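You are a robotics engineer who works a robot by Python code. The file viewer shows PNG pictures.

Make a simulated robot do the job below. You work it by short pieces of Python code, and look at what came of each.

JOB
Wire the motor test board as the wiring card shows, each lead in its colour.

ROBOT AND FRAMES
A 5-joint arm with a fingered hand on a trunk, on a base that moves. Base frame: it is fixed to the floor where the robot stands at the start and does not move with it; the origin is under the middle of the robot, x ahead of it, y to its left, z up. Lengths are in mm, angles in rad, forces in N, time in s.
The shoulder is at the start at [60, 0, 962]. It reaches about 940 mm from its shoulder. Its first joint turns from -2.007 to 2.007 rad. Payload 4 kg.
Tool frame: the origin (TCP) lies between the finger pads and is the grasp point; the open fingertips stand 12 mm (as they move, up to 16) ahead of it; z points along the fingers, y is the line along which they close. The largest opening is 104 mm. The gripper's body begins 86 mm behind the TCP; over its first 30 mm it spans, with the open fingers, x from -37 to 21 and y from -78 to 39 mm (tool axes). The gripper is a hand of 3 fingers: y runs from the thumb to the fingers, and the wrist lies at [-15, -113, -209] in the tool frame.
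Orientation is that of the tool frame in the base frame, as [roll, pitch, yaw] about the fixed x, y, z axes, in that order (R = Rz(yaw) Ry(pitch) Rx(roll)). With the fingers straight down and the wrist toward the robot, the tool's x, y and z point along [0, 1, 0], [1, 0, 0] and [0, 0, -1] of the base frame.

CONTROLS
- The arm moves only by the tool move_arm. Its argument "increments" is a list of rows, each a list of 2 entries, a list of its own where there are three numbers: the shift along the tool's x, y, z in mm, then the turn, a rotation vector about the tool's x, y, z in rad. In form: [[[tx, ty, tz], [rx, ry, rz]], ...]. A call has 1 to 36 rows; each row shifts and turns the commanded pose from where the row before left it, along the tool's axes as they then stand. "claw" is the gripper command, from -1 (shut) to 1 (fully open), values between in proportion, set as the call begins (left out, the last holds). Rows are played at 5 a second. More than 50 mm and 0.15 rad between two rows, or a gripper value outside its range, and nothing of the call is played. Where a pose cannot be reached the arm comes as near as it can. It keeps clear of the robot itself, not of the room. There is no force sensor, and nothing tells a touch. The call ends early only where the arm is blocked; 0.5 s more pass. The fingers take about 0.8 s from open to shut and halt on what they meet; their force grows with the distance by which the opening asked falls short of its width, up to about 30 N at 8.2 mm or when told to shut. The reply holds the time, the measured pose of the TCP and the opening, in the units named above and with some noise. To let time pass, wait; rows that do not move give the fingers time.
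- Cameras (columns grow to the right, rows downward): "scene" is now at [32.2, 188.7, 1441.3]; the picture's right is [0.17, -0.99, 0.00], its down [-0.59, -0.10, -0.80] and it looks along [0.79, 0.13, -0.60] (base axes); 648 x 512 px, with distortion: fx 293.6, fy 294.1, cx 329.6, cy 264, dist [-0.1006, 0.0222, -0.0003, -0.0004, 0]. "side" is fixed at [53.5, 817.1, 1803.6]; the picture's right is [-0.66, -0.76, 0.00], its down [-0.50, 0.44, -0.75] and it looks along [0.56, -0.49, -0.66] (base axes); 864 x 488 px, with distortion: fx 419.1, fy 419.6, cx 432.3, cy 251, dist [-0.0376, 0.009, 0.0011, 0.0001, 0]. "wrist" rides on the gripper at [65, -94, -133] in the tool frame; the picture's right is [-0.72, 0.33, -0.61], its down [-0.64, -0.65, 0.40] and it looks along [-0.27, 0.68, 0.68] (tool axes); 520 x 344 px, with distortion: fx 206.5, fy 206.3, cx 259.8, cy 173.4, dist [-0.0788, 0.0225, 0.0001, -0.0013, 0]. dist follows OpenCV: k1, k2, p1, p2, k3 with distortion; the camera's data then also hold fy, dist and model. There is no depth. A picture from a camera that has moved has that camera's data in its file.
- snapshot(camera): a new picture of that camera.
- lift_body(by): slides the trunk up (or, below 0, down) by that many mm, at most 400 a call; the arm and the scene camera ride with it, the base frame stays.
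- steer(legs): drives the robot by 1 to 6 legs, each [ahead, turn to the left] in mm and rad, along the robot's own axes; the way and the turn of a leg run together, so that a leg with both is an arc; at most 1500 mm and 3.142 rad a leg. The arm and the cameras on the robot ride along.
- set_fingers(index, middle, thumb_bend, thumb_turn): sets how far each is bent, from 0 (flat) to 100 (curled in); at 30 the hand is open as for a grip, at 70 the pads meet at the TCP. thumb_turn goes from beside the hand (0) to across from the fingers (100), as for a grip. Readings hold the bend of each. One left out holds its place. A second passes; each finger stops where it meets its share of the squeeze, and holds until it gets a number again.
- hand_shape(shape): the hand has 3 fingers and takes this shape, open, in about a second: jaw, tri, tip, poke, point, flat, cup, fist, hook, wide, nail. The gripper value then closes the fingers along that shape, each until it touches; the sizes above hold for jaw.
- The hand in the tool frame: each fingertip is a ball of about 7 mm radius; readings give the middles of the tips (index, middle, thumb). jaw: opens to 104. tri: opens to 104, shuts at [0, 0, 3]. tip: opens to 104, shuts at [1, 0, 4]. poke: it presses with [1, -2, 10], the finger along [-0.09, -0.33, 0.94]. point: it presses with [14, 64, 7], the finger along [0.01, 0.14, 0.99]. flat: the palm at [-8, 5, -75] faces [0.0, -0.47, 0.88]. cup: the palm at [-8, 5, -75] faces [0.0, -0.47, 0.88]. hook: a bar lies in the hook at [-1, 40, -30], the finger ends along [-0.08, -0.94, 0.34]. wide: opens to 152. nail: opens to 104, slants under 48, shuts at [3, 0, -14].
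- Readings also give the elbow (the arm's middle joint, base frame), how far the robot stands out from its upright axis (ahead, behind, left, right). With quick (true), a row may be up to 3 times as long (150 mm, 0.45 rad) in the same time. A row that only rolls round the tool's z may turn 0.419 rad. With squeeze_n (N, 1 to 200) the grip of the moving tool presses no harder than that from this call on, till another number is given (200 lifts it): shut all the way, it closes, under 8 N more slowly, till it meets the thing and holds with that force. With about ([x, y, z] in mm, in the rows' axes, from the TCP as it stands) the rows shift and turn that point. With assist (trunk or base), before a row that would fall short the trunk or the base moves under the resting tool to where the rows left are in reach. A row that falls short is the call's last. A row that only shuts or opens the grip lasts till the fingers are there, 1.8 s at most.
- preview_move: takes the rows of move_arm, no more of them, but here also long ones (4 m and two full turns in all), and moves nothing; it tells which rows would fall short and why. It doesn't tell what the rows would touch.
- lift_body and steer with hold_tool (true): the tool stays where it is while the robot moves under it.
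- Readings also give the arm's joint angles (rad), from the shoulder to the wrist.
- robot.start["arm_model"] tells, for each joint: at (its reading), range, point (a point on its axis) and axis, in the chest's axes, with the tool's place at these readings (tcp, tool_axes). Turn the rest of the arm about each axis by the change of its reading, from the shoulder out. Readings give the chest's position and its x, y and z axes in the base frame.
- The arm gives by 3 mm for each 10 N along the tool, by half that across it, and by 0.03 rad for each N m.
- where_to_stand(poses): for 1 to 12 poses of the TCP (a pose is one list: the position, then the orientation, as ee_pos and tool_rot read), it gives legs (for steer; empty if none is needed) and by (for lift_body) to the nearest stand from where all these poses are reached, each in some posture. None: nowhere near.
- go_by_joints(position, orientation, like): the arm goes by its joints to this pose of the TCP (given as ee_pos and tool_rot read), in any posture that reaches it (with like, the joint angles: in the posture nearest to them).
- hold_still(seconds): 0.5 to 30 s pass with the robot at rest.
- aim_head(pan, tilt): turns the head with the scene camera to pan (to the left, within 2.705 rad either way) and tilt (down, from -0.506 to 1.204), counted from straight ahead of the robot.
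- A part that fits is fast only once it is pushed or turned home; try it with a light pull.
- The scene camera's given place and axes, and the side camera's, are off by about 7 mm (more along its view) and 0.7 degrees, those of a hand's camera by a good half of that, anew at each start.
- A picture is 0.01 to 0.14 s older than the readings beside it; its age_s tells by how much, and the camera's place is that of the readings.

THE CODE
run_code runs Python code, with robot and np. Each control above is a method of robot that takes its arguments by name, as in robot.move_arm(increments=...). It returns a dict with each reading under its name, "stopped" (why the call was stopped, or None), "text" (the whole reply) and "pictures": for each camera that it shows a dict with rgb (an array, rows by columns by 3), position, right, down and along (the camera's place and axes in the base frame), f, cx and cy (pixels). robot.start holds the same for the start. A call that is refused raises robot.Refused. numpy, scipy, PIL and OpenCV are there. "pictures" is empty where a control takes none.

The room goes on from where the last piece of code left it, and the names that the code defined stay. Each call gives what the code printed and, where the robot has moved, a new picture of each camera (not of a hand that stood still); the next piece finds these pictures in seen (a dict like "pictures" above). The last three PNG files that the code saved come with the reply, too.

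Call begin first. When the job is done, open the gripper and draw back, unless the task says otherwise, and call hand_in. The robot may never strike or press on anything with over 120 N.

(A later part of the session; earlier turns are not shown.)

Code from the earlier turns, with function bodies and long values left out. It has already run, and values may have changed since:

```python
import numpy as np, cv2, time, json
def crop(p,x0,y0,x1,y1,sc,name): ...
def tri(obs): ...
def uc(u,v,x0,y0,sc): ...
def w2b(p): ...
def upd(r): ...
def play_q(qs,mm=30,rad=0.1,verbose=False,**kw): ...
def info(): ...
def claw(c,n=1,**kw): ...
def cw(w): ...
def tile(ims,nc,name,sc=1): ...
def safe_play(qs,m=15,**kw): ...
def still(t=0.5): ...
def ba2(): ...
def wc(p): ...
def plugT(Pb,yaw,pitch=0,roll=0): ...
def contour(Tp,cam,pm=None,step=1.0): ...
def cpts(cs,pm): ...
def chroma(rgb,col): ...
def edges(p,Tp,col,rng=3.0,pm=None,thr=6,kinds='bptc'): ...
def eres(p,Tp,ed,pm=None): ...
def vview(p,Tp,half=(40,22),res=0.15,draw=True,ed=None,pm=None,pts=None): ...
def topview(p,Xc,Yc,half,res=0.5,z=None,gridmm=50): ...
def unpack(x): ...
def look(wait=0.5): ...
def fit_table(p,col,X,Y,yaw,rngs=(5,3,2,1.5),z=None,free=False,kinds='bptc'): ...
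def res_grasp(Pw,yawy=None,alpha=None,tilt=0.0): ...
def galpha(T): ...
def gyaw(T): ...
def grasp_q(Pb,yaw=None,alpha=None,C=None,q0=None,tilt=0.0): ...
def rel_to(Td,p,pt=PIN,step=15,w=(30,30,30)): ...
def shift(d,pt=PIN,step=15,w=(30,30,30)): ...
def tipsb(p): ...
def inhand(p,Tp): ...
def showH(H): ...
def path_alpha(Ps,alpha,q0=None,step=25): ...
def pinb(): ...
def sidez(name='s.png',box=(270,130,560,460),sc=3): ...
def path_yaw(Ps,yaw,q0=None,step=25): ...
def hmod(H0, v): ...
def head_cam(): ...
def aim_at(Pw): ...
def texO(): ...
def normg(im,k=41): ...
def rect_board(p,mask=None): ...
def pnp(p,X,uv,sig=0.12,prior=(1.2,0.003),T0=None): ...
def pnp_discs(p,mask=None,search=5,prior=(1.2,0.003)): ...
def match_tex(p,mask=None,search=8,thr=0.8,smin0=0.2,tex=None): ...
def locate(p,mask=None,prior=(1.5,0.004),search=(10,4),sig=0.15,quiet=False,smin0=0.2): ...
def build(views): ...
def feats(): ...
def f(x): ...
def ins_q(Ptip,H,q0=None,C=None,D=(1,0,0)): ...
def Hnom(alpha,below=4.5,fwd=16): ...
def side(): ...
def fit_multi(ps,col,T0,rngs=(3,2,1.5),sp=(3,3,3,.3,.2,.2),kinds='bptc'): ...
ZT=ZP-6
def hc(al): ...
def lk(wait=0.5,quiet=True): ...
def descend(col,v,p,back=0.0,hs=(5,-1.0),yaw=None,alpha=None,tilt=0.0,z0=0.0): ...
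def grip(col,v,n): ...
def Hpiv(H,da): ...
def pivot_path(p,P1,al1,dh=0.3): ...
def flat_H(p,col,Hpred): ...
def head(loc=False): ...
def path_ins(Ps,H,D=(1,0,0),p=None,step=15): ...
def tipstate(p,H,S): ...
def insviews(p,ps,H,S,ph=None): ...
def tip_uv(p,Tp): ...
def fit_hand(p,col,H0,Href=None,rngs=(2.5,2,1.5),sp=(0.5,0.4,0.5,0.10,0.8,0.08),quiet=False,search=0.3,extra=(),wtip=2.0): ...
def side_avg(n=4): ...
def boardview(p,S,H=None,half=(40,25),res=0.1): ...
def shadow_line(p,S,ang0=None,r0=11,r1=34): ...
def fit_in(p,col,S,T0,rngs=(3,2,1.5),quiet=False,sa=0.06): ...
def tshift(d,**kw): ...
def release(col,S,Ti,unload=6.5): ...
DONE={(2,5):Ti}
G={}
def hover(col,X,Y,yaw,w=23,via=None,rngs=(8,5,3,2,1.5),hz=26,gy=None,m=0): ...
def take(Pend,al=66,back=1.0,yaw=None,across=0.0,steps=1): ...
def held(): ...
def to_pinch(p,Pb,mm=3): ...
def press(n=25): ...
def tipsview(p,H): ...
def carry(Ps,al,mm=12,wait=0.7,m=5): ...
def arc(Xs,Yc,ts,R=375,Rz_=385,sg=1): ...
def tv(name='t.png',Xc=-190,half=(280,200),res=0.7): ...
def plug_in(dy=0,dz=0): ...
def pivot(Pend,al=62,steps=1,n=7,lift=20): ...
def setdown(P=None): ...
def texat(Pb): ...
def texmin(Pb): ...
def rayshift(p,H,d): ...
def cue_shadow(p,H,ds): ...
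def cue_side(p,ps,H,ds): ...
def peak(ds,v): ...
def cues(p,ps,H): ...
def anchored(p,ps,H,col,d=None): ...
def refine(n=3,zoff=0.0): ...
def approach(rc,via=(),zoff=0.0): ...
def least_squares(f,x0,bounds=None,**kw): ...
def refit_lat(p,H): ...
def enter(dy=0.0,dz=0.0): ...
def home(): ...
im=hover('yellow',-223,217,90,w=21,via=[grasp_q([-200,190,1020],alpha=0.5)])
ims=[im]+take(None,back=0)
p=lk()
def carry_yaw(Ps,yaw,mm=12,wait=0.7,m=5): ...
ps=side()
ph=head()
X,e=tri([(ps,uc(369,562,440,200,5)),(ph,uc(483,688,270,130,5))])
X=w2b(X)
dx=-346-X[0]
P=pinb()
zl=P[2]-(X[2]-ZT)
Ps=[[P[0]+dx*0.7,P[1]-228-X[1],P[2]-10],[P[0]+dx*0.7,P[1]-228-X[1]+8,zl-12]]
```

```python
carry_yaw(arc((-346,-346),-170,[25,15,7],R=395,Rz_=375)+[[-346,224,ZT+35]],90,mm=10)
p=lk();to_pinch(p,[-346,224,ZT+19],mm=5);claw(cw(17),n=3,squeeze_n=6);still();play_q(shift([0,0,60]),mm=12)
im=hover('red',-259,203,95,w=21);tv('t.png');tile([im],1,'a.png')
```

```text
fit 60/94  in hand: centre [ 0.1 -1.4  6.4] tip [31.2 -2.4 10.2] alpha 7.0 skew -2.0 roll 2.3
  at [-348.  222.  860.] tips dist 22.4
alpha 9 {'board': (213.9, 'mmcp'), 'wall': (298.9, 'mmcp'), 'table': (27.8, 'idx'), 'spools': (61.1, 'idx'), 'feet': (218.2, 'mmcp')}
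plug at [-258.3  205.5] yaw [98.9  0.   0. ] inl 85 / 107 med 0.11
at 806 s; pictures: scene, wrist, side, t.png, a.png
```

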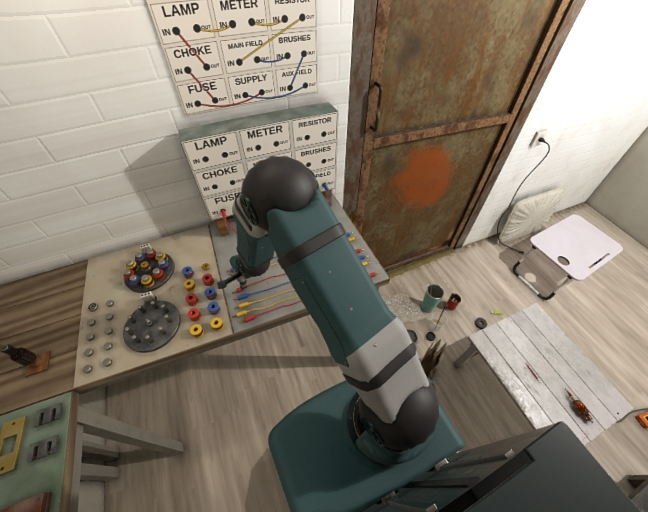

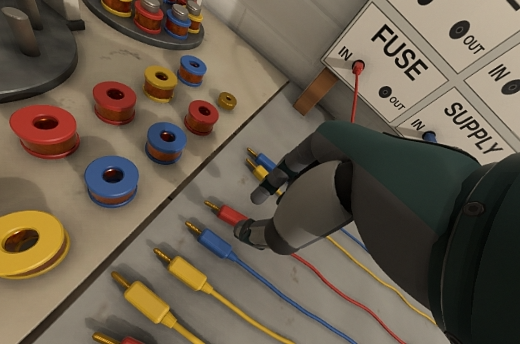

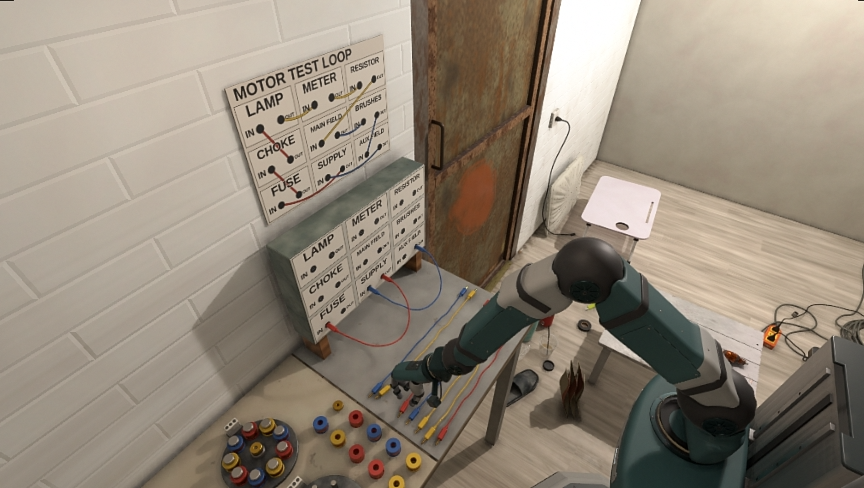

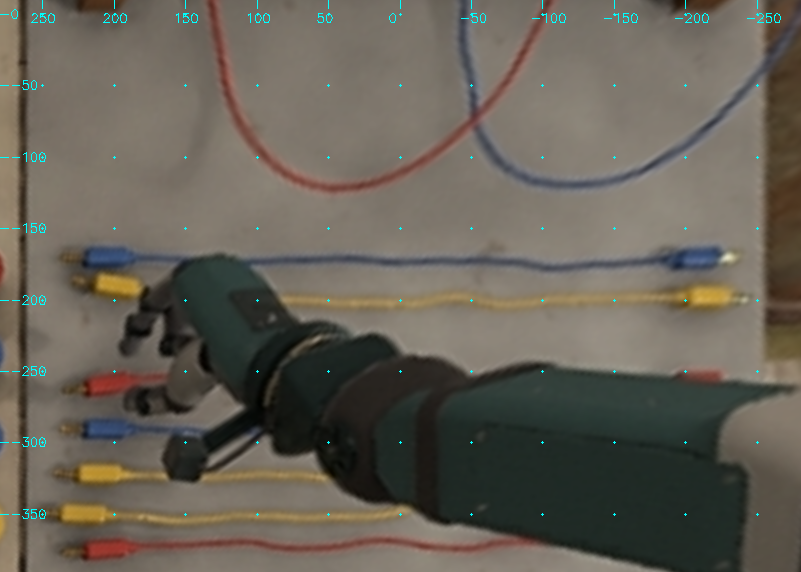

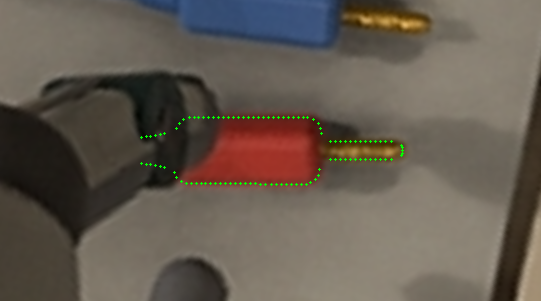

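```python
ims=take(None,back=1);ims+=pivot((-232,205));tile(ims,3,'a.png')
if G['ok']:
    ims=[carry(arc((-232,-225),-185,[12,25,38],R=378),72)]
    ims.append(carry(arc((-220,-205),-185,[50,62,75],R=370)+[[-200,-100,ZT+445]],88,wait=1));tile(ims,2,'b.png');sidez()
```

```text
plug at [-258.3  205.4] yaw [99.  0.  0.] inl 71 / 105 med 0.08
  n 36 pinch along 0.9 across -0.7 height 14.9 alpha 6.0 skew 0.1
plug at [-258.1  205.4] yaw [98.7  0.   0. ] inl 82 / 105 med 0.1
  n 29 pinch along -0.4 across -0.2 height 8.8 alpha 5.9 skew 0.3
  tips [0.7, 8.8, 5.4] [-0.1, -11.7, 3.0]
plug at [-259.1  205.4] yaw [100.3   0.    0. ] inl 69 / 105 med 0.09
  in hand: centre [ 1.  -1.4  6.9] tip [32.1 -2.1 10.1] alpha 5.9 skew -1.2 roll 0.3
plug at [-232.3  208.2] yaw [54.7  0.   0. ] inl 57 / 84 med 0.06
  in hand: centre [ 0.5 -1.5  7.9] tip [15.2 -1.6 35.6] alpha 61.9 skew -0.0 roll -0.1
  n 13 height 8.3
  tips in plug frame: index [-17.1 -10.3   1.4] thumb [-19.4  12.3   3.2] dist 22.8 bend [66.0, 99.0, 66.0, 100.0]
  fit 58/84  in hand: centre [ 0.2 -1.5  7.1] tip [16.  -1.8 34.2] alpha 59.8 skew -0.5 roll 2.4
  tips in plug frame: index [-18.  -10.3   2.9] thumb [-17.8  11.5   2.1] dist 21.8 bend [67.0, 100.0, 67.0, 100.0]
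  fit 63/88  in hand: centre [-0.4 -1.8  6.8] tip [16.7 -4.  33. ] alpha 56.9 skew -3.9 roll 2.7
  tips in plug frame: index [-17.9 -10.4   3.5] thumb [-17.7  11.7   0.8] dist 22.3 bend [67.0, 100.0, 67.0, 100.0]
grip ok True
  fit 63/88  in hand: centre [ 0.9 -1.2  6.5] tip [19.5 -3.  31.5] alpha 53.4 skew -3.3 roll 3.6
  at [-227.  114. 1061.] tips dist 21.6
  fit 65/88  in hand: centre [ 0.3 -1.5  6.7] tip [19.5 -2.6 31.4] alpha 52.2 skew -2.1 roll 2.5
  at [-200. -102. 1267.] tips dist 22.2
at 841 s; pictures: scene, wrist, side, a.png, b.png, s.png
```

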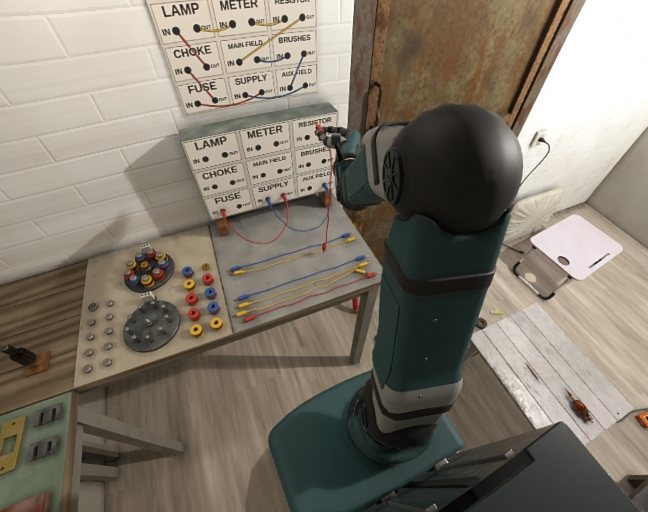

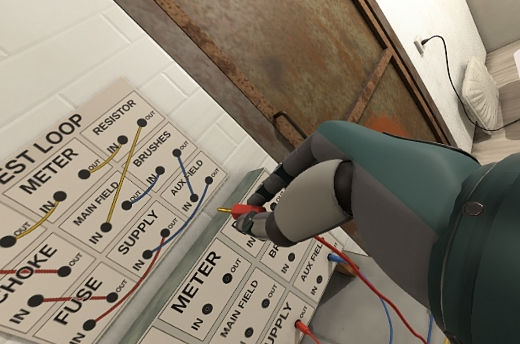

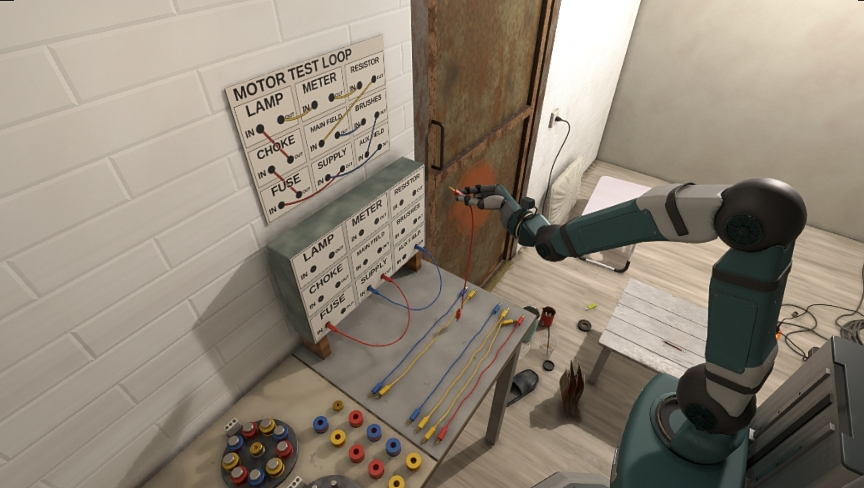

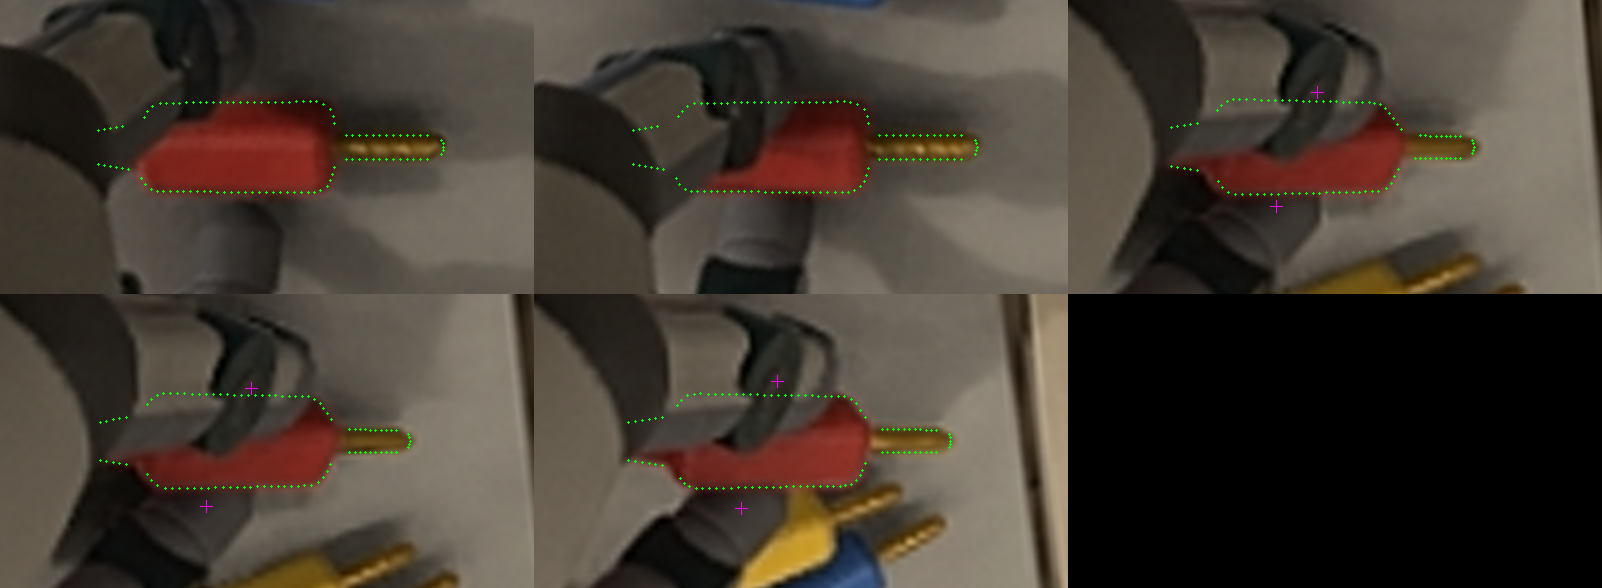

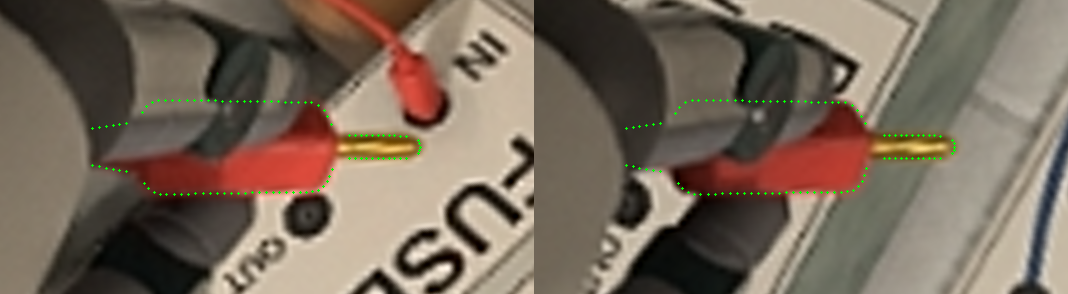

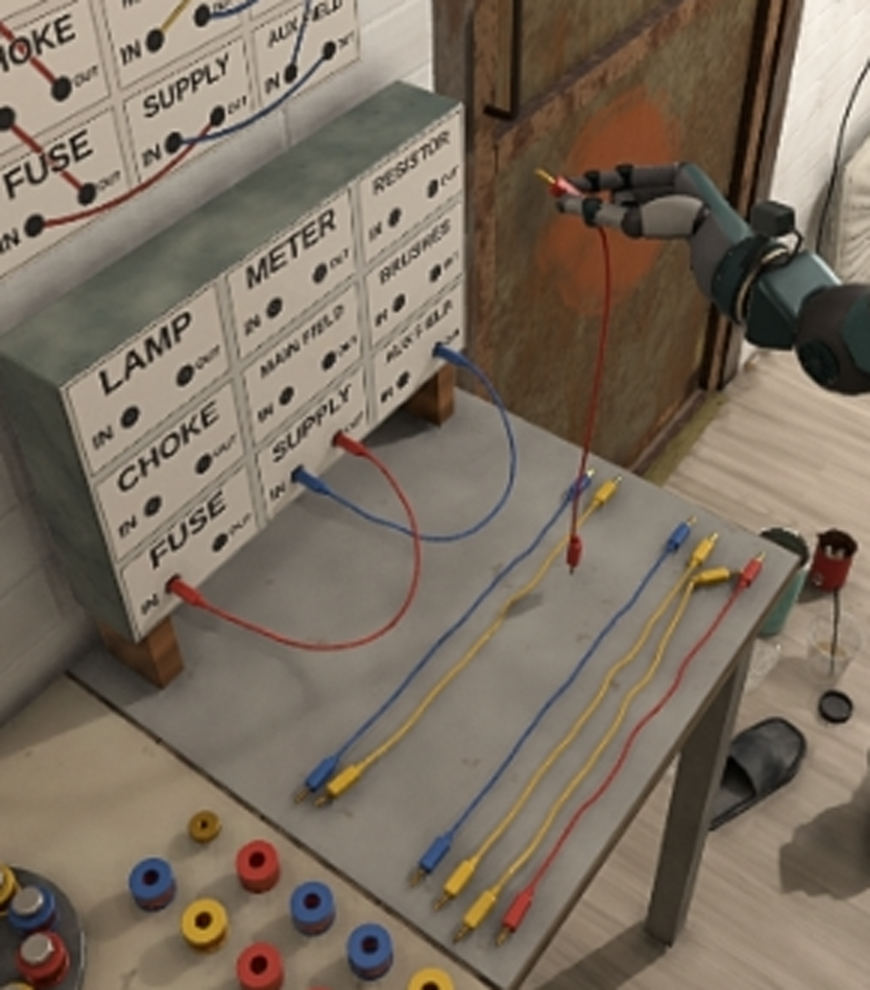

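```python
import inspect
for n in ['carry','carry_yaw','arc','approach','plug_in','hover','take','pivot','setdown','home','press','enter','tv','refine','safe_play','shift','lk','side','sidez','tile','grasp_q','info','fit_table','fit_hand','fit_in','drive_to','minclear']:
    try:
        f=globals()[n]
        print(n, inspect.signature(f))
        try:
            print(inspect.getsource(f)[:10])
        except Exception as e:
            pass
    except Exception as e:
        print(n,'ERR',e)
info()
print(G.keys())
print(DONE.keys())
```

```text
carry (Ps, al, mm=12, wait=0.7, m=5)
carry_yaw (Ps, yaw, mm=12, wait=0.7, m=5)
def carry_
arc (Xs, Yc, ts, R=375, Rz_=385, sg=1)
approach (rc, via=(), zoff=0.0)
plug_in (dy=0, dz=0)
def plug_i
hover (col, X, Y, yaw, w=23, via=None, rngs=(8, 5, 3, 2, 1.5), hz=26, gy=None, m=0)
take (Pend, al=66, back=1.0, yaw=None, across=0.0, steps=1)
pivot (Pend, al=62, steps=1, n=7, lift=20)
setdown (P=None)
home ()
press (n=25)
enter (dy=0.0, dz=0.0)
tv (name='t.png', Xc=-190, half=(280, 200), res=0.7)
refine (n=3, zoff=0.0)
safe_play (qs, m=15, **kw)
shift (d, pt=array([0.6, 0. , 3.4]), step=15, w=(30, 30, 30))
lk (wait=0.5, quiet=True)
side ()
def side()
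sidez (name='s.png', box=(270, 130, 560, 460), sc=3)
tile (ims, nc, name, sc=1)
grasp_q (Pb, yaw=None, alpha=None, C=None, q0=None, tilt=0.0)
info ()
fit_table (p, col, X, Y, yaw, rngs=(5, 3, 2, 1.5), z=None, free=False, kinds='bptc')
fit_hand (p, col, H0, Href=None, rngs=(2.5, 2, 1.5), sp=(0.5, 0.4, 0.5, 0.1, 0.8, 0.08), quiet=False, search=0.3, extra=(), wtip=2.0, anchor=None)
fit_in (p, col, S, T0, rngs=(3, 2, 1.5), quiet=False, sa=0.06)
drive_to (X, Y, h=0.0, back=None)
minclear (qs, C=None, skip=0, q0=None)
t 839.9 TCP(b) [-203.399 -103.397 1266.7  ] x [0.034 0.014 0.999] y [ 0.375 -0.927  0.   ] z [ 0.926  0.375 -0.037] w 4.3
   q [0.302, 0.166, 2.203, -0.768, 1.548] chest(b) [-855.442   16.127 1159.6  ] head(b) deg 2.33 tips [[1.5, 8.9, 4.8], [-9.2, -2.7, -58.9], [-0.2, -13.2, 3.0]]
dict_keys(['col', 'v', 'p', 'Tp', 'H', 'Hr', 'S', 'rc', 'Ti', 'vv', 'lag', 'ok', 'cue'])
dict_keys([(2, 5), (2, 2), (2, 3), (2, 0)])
at 841 s; pictures: none, as the robot has not moved
```

```python
r=carry([[-200,235,1265]],90,mm=10,wait=3)
info()
sidez('s.png')
```

```text
fit 61/91  in hand: centre [ 0.5 -1.3  6.5] tip [19.9 -3.2 31. ] alpha 51.8 skew -3.5 roll 2.2
  at [-201.  234. 1266.] tips dist 22.3
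t 857.4 TCP(b) [-202.703  231.667 1265.5  ] x [ 0.001 -0.001  1.   ] y [ 0.807 -0.59  -0.001] z [0.59  0.807 0.   ] w 5.7
   q [-0.25, 0.251, 2.122, -0.803, 1.571] chest(b) [-855.417   16.224 1159.6  ] head(b) deg 2.33 tips [[1.3, 10.5, 5.0], [-9.2, -2.7, -58.9], [-0.1, -11.6, 2.8]]
at 858 s; pictures: scene, wrist, side, s.png
```

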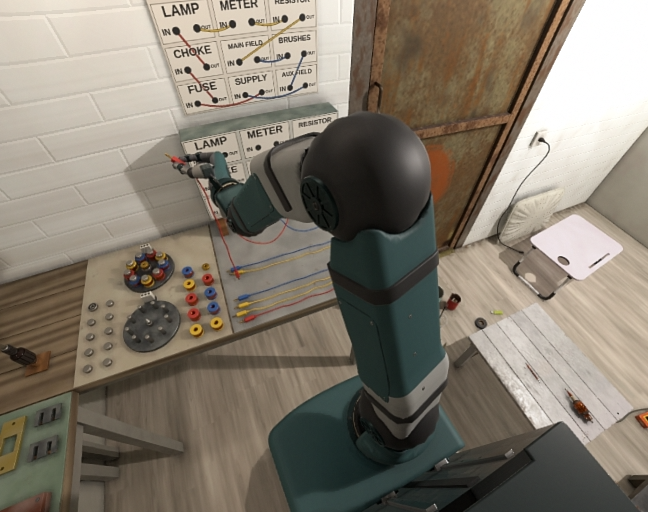

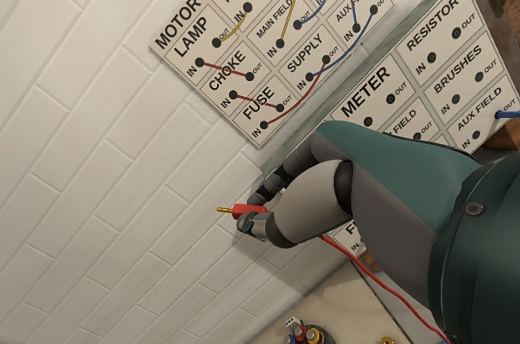

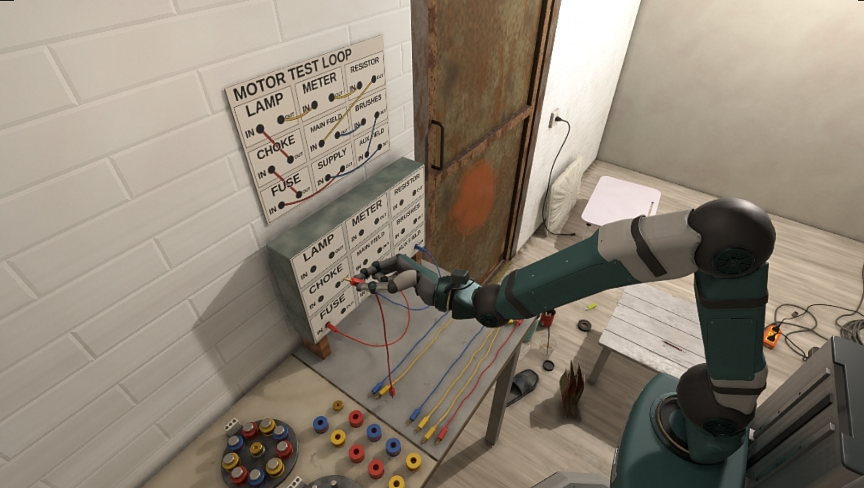

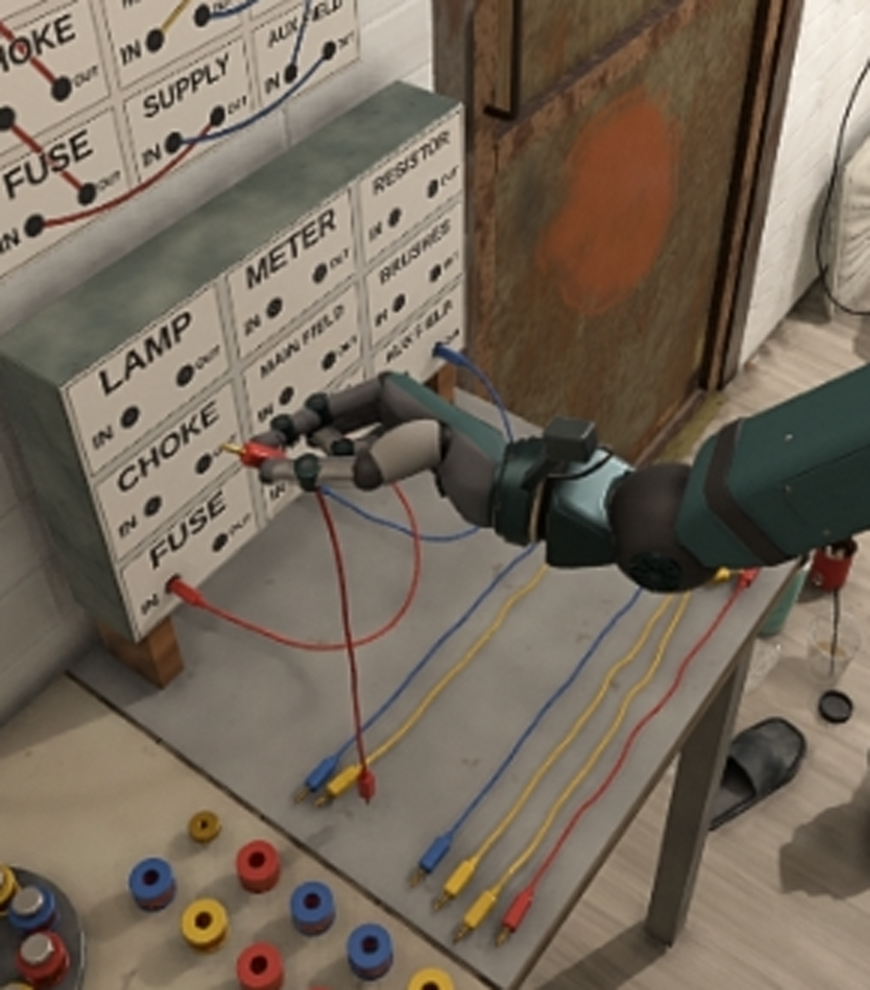

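```python
ph=head(); ps=side()
crop(ph,215,240,275,300,10,'a.png'); crop(ps,365,365,425,425,10,'b.png')
X=tri([(ph,(238,278)),(ps,(392.7,397))]); print(X)
try:
    print(w2b(X[0]) if isinstance(X,tuple) else w2b(X))
except Exception as e: print(e)
```

```text
(array([518.505, 538.802, 841.053]), [np.float64(1.209629810696006), np.float64(1.2096298106961858)])
[-223.75   205.067  841.053]
at 858 s; pictures: a.png, b.png
```

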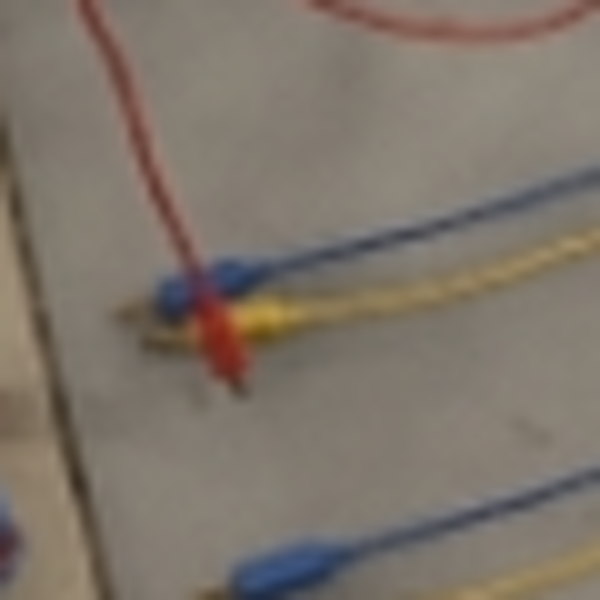

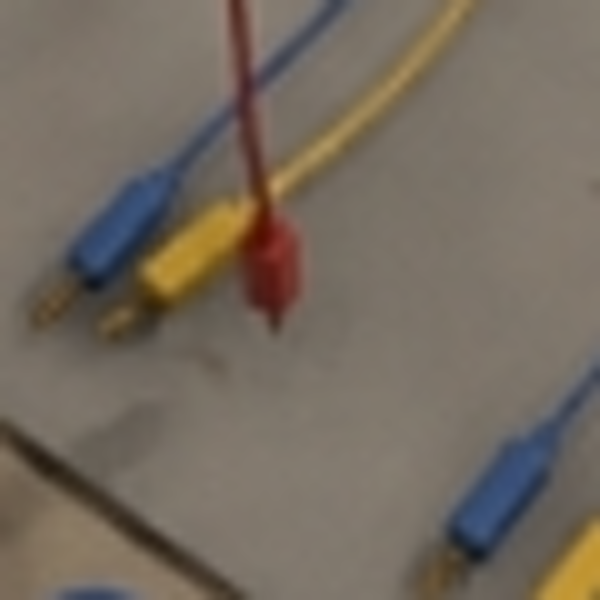

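```python
Ps=[[-222,238,1264],[-222,232,1243]]+arc((-222,-200),205,[85,75,65,56],R=400,Rz_=405,sg=-1)
print(np.round(Ps))
r=carry(Ps,78,mm=9)
tv('t.png')
```

```text
[[-222.  238. 1264.]
 [-222.  232. 1243.]
 [-222.  170. 1227.]
 [-215.  101. 1215.]
 [-207.   36. 1191.]
 [-200.  -19. 1159.]]
  fit 66/91  in hand: centre [ 0.4 -1.4  6.6] tip [20.3 -2.4 30.8] alpha 50.5 skew -2.0 roll 2.7
  at [-202.  -17. 1159.] tips dist 22.6
at 867 s; pictures: scene, wrist, side, t.png
```

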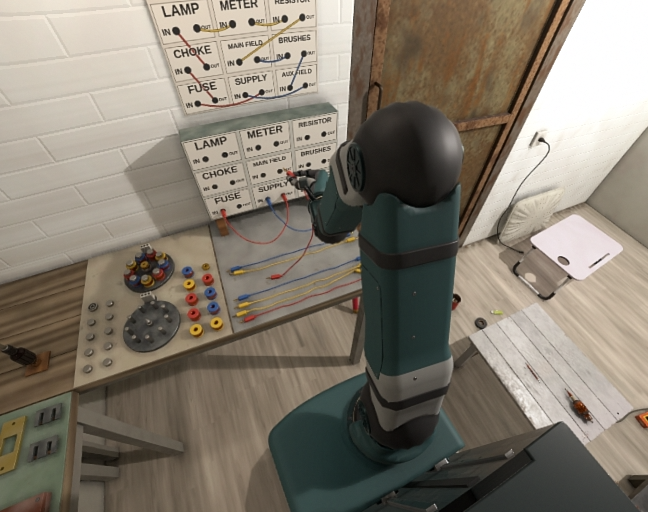

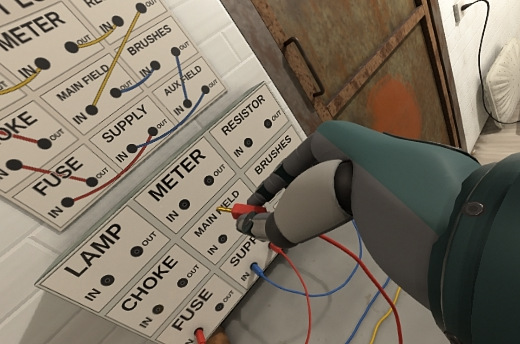

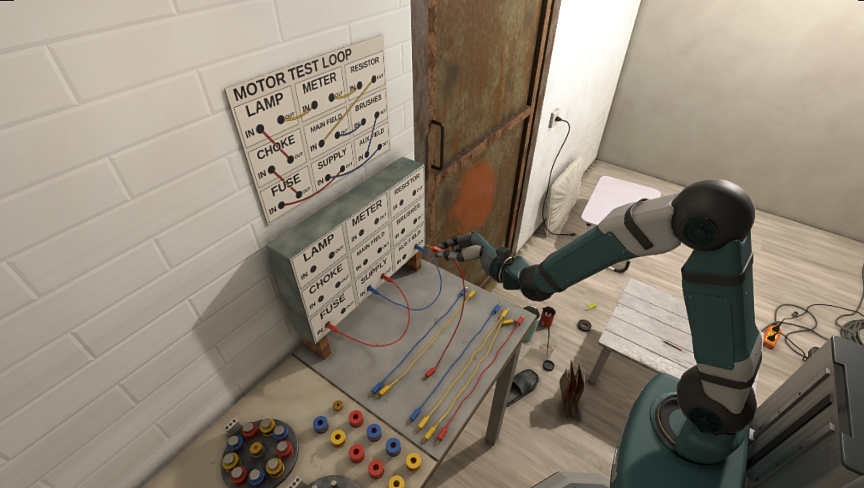

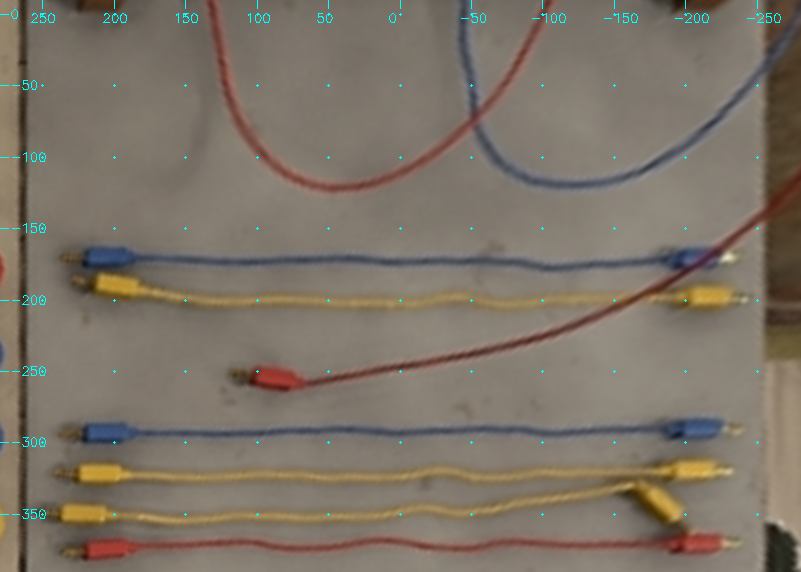

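```python
ims=approach((2,1),via=[[-150,20,1020],[-70,110,960]])
tile(ims,3,'a.png'); tv('t.png')
```

```text
{'board': (50.5, 'th'), 'wall': (135.5, 'th'), 'table': (96.2, 'mpip'), 'spools': (162.2, 'th'), 'feet': (83.6, 'th')} [-0.089  0.919  1.429  0.149  2.391]
  fit 64/88  in hand: centre [ 0.4 -1.4  6.6] tip [19.5 -2.7 31.4] alpha 52.4 skew -2.5 roll 3.0
  tip rel socket [-25.43  -1.46  -2.02] yaw 2.1 pitch -1.0 n 21 pinch [-59.1  -5.2  -1.3]
  fit 64/88  in hand: centre [ 0.3 -1.4  6.6] tip [19.5 -2.9 31.3] alpha 52.1 skew -2.8 roll 2.1
  tip rel socket [-7.73  0.25  0.1 ] yaw -0.3 pitch 0.6 n 22 pinch [-41.5  -2.1  -0.2]
  cues toward camera: shadow 0.5 (0.18)  side chroma 1.4 (17)  side blue 1.2 (48)
  fit 67/91  in hand: centre [ 0.1 -1.3  6.3] tip [19.8 -3.3 30.5] alpha 50.9 skew -3.6 roll 2.8
  tip rel socket [-8.16 -0.03  0.8 ] yaw -0.8 pitch 1.9 n 22 pinch [-41.5  -2.1  -0.2]
  fit 66/90  in hand: centre [ 0.1 -1.3  6.3] tip [19.5 -3.  30.8] alpha 51.6 skew -3.1 roll 3.0
  cues toward camera: shadow -0.0 (0.18)  side chroma 1.4 (19)  side blue 1.2 (52)
  fit 66/90  in hand: centre [ 0.1 -1.5  5.9] tip [19.6 -3.2 30.4] alpha 51.5 skew -3.1 roll 4.0
  tip rel socket [-6.49  0.5   0.29] yaw 0.3 pitch -0.7 n 28 pinch [-39.5  -2.1   0.5]
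at 882 s; pictures: scene, wrist, side, t.png
```

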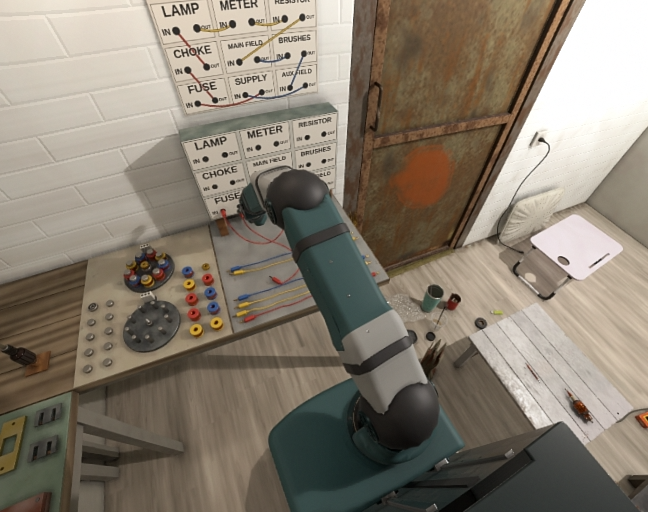

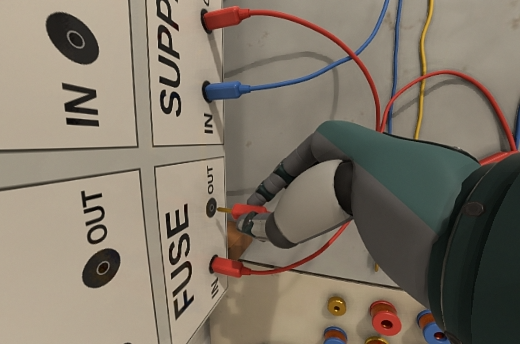

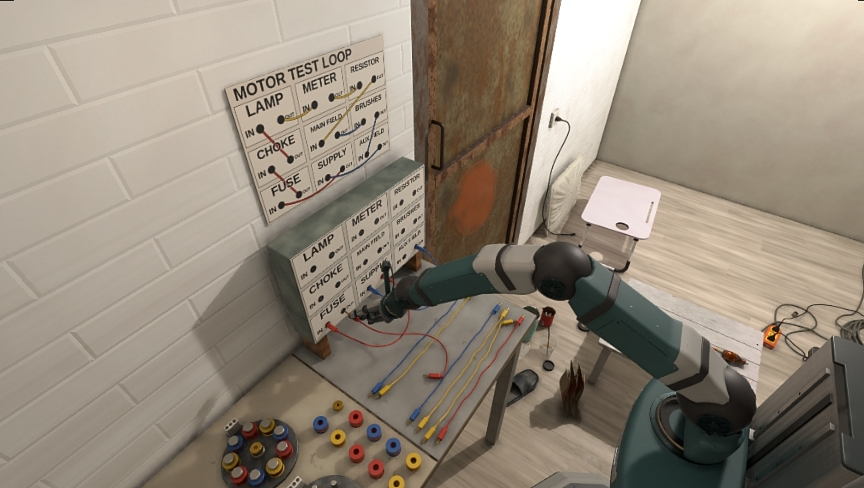

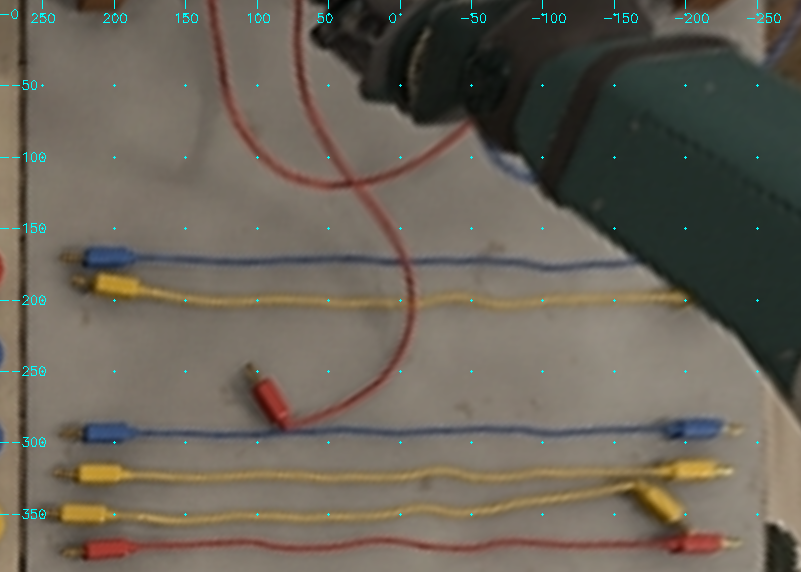

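```python
plug_in()
```

```text
tip rel socket [-1.15 -0.13 -1.16] yaw -0.2 pitch -0.1 n 29 pinch [-34.2  -2.4  -1.3]
  tip rel socket [-1.   -0.05 -0.21] yaw -0.2 pitch 0.1 n 24 pinch [-34.1  -2.4  -0.4]
  tip rel socket [ 2.79 -0.17  0.22] yaw -0.2 pitch -0.0 n 21 pinch [-30.3  -2.5   0. ]
  in socket: gap 13.7 yaw -0.7 pitch -0.2 roll 62 off [-0.  0.] inl 57 pinch [-30.3  -2.5   0. ]
  in socket: gap 10.9 yaw 1.5 pitch -0.0 roll 59 off [-0.3 -0. ] inl 49 pinch [-27.4  -3.2  -0. ]
  in socket: gap 6.7 yaw 0.8 pitch -0.8 roll 58 off [-0.1 -0. ] inl 40 pinch [-23.5  -2.7   0.8]
  lag 0.2 slip -0.1
  in socket: gap 7.0 yaw 1.3 pitch -0.7 roll 60 off [-0.2 -0. ] inl 45 pinch [-23.4  -2.6   0.7]
  in socket: gap 7.2 yaw 1.9 pitch -1.4 roll 61 off [-0.1  0. ] inl 62 pinch [-28.9  -0.1  -0.8]
  in socket: gap 7.2 yaw 3.0 pitch -1.7 roll 61 off [-0.2 -0. ] inl 51 pinch [-28.5  -0.1  -1.5]
  in socket: gap 6.8 yaw 3.1 pitch -2.0 roll 61 off [-0.3 -0. ] inl 49 pinch [-26.8  -0.1  -1.8]
  in socket: gap 5.0 yaw 2.9 pitch -2.2 roll 61 off [-0.2 -0. ] inl 43 pinch [-25.1   0.   -0.9]
  in socket: gap 2.9 yaw 3.5 pitch -2.0 roll 61 off [-0.2 -0. ] inl 42 pinch [-23.1  -0.2  -1. ]
  in socket: gap 0.7 yaw 3.2 pitch -2.3 roll 61 off [-0.2 -0. ] inl 42 pinch [-20.5   0.2  -1.6]
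  lag 5.9 [[1.0, 9.9, 4.2], [-9.0, -1.6, -59.1], [-0.7, -9.9, 2.3]]
  in socket: gap 0.6 yaw 1.7 pitch -3.0 roll 63 off [-0.1  0.1] inl 62 pinch [-23.5   0.4  -1. ]
HOME (2, 1)
at 908 s; pictures: scene, wrist, side, a.png, b.png
```

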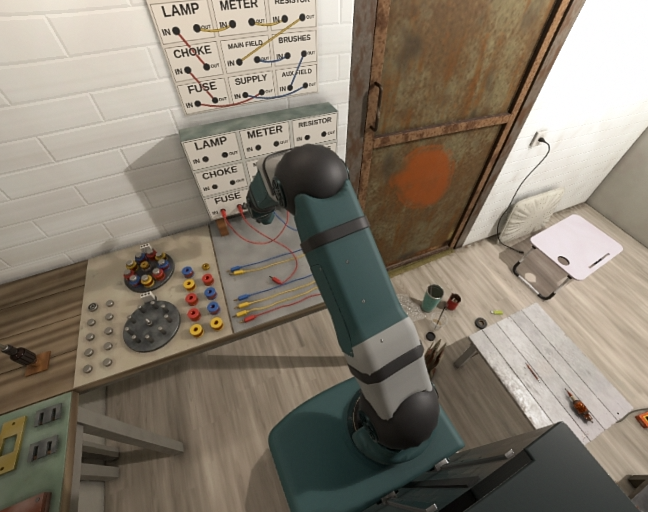

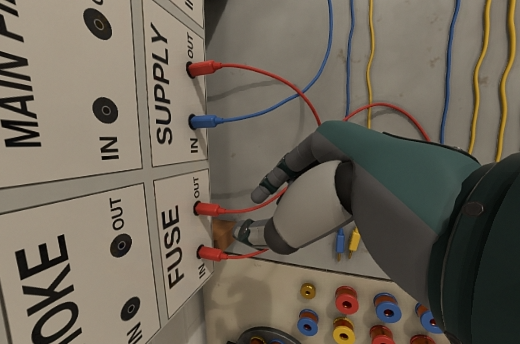

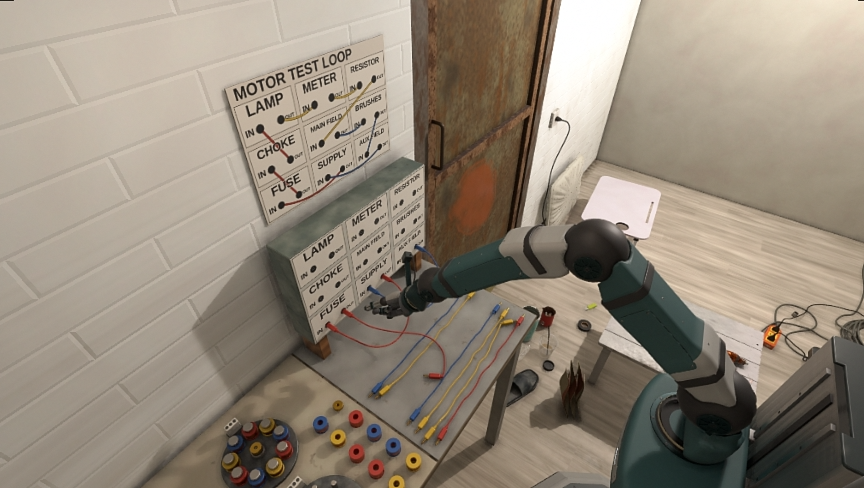

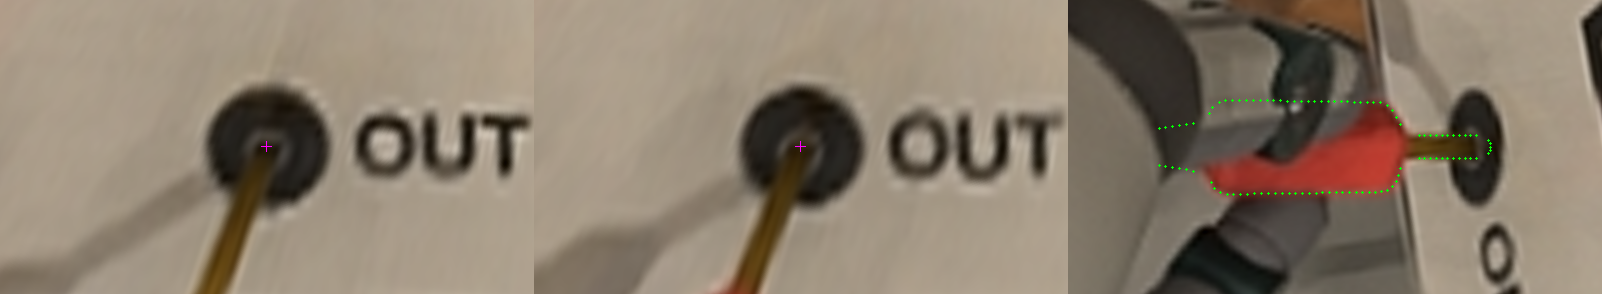

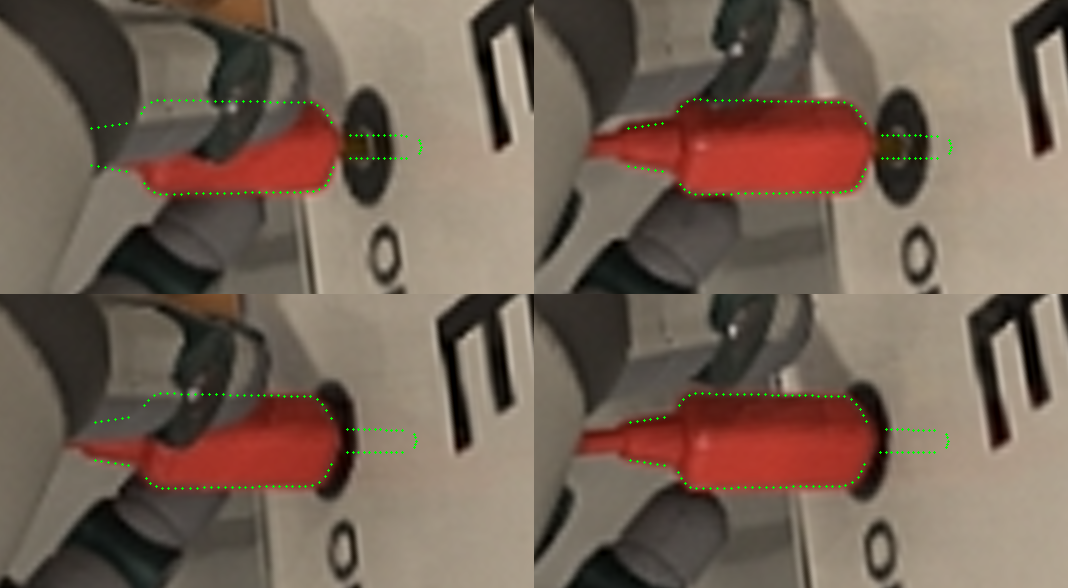

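```python
import linecache,dis
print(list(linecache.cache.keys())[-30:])
print(hover.__code__.co_filename, take.__code__.co_filename, plug_in.__code__.co_filename,hover.__code__.co_firstlineno)
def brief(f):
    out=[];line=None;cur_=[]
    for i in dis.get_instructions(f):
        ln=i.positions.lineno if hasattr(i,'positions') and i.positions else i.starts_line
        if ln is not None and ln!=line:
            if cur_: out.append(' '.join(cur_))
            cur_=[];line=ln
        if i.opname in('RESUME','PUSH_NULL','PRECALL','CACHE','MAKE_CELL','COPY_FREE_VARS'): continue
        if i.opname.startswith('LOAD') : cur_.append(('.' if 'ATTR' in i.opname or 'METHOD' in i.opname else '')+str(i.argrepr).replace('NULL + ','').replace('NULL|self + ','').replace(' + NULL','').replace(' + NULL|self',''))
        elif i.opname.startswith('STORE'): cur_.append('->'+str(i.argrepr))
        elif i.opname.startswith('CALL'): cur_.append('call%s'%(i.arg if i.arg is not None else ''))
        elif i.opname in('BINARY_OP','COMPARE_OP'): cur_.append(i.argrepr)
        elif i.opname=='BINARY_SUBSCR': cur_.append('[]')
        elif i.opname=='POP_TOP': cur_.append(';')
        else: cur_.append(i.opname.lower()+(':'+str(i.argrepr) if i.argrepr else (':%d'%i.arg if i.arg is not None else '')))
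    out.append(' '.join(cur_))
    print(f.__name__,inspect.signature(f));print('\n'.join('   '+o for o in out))
for f in (hover,take,pivot,setdown): brief(f)
```

```text
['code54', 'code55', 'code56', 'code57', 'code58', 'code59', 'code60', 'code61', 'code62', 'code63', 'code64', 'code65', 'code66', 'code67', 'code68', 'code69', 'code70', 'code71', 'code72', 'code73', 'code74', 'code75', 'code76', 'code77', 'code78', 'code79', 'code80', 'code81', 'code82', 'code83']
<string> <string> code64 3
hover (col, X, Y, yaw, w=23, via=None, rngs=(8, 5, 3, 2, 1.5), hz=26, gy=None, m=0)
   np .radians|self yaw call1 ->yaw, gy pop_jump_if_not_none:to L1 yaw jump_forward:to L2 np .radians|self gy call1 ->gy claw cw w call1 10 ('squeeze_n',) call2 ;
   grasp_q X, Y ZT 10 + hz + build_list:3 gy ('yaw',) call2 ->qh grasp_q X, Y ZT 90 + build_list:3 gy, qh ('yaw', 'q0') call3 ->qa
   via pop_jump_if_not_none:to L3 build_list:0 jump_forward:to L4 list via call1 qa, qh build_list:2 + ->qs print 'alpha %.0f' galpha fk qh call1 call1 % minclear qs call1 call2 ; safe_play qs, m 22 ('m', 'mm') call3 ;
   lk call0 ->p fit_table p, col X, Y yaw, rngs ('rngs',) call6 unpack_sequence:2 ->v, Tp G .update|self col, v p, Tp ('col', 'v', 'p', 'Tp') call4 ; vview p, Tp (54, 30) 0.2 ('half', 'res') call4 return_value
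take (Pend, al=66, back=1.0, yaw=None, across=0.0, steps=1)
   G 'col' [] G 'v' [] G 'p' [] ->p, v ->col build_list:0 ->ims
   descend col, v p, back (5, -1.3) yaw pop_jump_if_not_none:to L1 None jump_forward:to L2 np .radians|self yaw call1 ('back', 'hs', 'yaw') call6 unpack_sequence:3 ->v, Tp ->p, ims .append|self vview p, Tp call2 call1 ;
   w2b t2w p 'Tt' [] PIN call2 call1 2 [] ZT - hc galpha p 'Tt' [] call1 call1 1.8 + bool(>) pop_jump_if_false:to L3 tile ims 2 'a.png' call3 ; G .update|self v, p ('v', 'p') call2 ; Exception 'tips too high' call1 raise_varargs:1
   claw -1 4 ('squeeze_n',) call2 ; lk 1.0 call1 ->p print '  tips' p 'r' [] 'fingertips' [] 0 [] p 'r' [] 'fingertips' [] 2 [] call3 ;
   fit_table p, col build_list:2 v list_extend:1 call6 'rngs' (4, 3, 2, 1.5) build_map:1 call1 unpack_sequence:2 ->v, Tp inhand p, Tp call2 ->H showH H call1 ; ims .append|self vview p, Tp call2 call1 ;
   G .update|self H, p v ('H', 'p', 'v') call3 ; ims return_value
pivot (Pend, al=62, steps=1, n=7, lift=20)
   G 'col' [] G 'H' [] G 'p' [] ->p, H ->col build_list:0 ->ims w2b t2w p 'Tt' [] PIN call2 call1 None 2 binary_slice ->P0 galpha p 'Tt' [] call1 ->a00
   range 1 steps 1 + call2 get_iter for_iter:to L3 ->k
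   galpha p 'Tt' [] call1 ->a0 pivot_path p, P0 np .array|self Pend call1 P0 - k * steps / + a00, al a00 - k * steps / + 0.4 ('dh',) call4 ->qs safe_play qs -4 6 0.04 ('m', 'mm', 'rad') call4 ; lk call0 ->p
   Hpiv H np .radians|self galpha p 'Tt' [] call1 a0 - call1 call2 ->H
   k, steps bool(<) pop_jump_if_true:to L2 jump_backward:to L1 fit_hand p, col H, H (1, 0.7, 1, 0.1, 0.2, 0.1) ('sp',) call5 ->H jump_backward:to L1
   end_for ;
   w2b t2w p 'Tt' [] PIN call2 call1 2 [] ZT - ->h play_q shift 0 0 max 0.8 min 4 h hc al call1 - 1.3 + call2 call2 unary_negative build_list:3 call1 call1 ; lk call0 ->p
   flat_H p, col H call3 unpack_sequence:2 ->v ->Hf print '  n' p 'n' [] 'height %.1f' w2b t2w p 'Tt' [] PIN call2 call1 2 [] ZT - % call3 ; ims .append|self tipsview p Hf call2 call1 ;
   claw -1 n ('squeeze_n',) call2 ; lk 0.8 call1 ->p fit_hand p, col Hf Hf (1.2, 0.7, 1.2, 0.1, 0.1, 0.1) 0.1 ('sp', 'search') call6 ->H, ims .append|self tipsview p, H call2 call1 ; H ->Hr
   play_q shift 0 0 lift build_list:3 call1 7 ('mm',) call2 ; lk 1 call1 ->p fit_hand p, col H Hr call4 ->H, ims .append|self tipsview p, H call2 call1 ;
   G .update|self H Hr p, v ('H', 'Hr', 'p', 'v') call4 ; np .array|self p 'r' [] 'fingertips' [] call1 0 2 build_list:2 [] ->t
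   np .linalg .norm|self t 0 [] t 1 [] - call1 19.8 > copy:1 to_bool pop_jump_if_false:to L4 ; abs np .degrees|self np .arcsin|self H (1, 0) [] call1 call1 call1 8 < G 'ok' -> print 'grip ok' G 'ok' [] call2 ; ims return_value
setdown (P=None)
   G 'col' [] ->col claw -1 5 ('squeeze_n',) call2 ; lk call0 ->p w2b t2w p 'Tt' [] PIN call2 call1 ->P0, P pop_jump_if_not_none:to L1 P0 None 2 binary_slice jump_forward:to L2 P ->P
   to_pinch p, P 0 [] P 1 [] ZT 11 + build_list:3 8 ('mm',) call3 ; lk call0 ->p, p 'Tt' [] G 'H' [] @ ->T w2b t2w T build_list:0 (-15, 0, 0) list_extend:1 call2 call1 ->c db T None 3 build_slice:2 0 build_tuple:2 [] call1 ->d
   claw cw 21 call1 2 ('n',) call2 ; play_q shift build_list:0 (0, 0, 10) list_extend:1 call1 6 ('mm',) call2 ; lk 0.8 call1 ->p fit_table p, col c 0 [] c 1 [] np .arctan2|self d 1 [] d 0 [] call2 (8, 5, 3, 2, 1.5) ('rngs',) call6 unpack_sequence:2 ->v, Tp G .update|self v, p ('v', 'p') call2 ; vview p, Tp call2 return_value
at 908 s; pictures: none, as the robot has not moved
```

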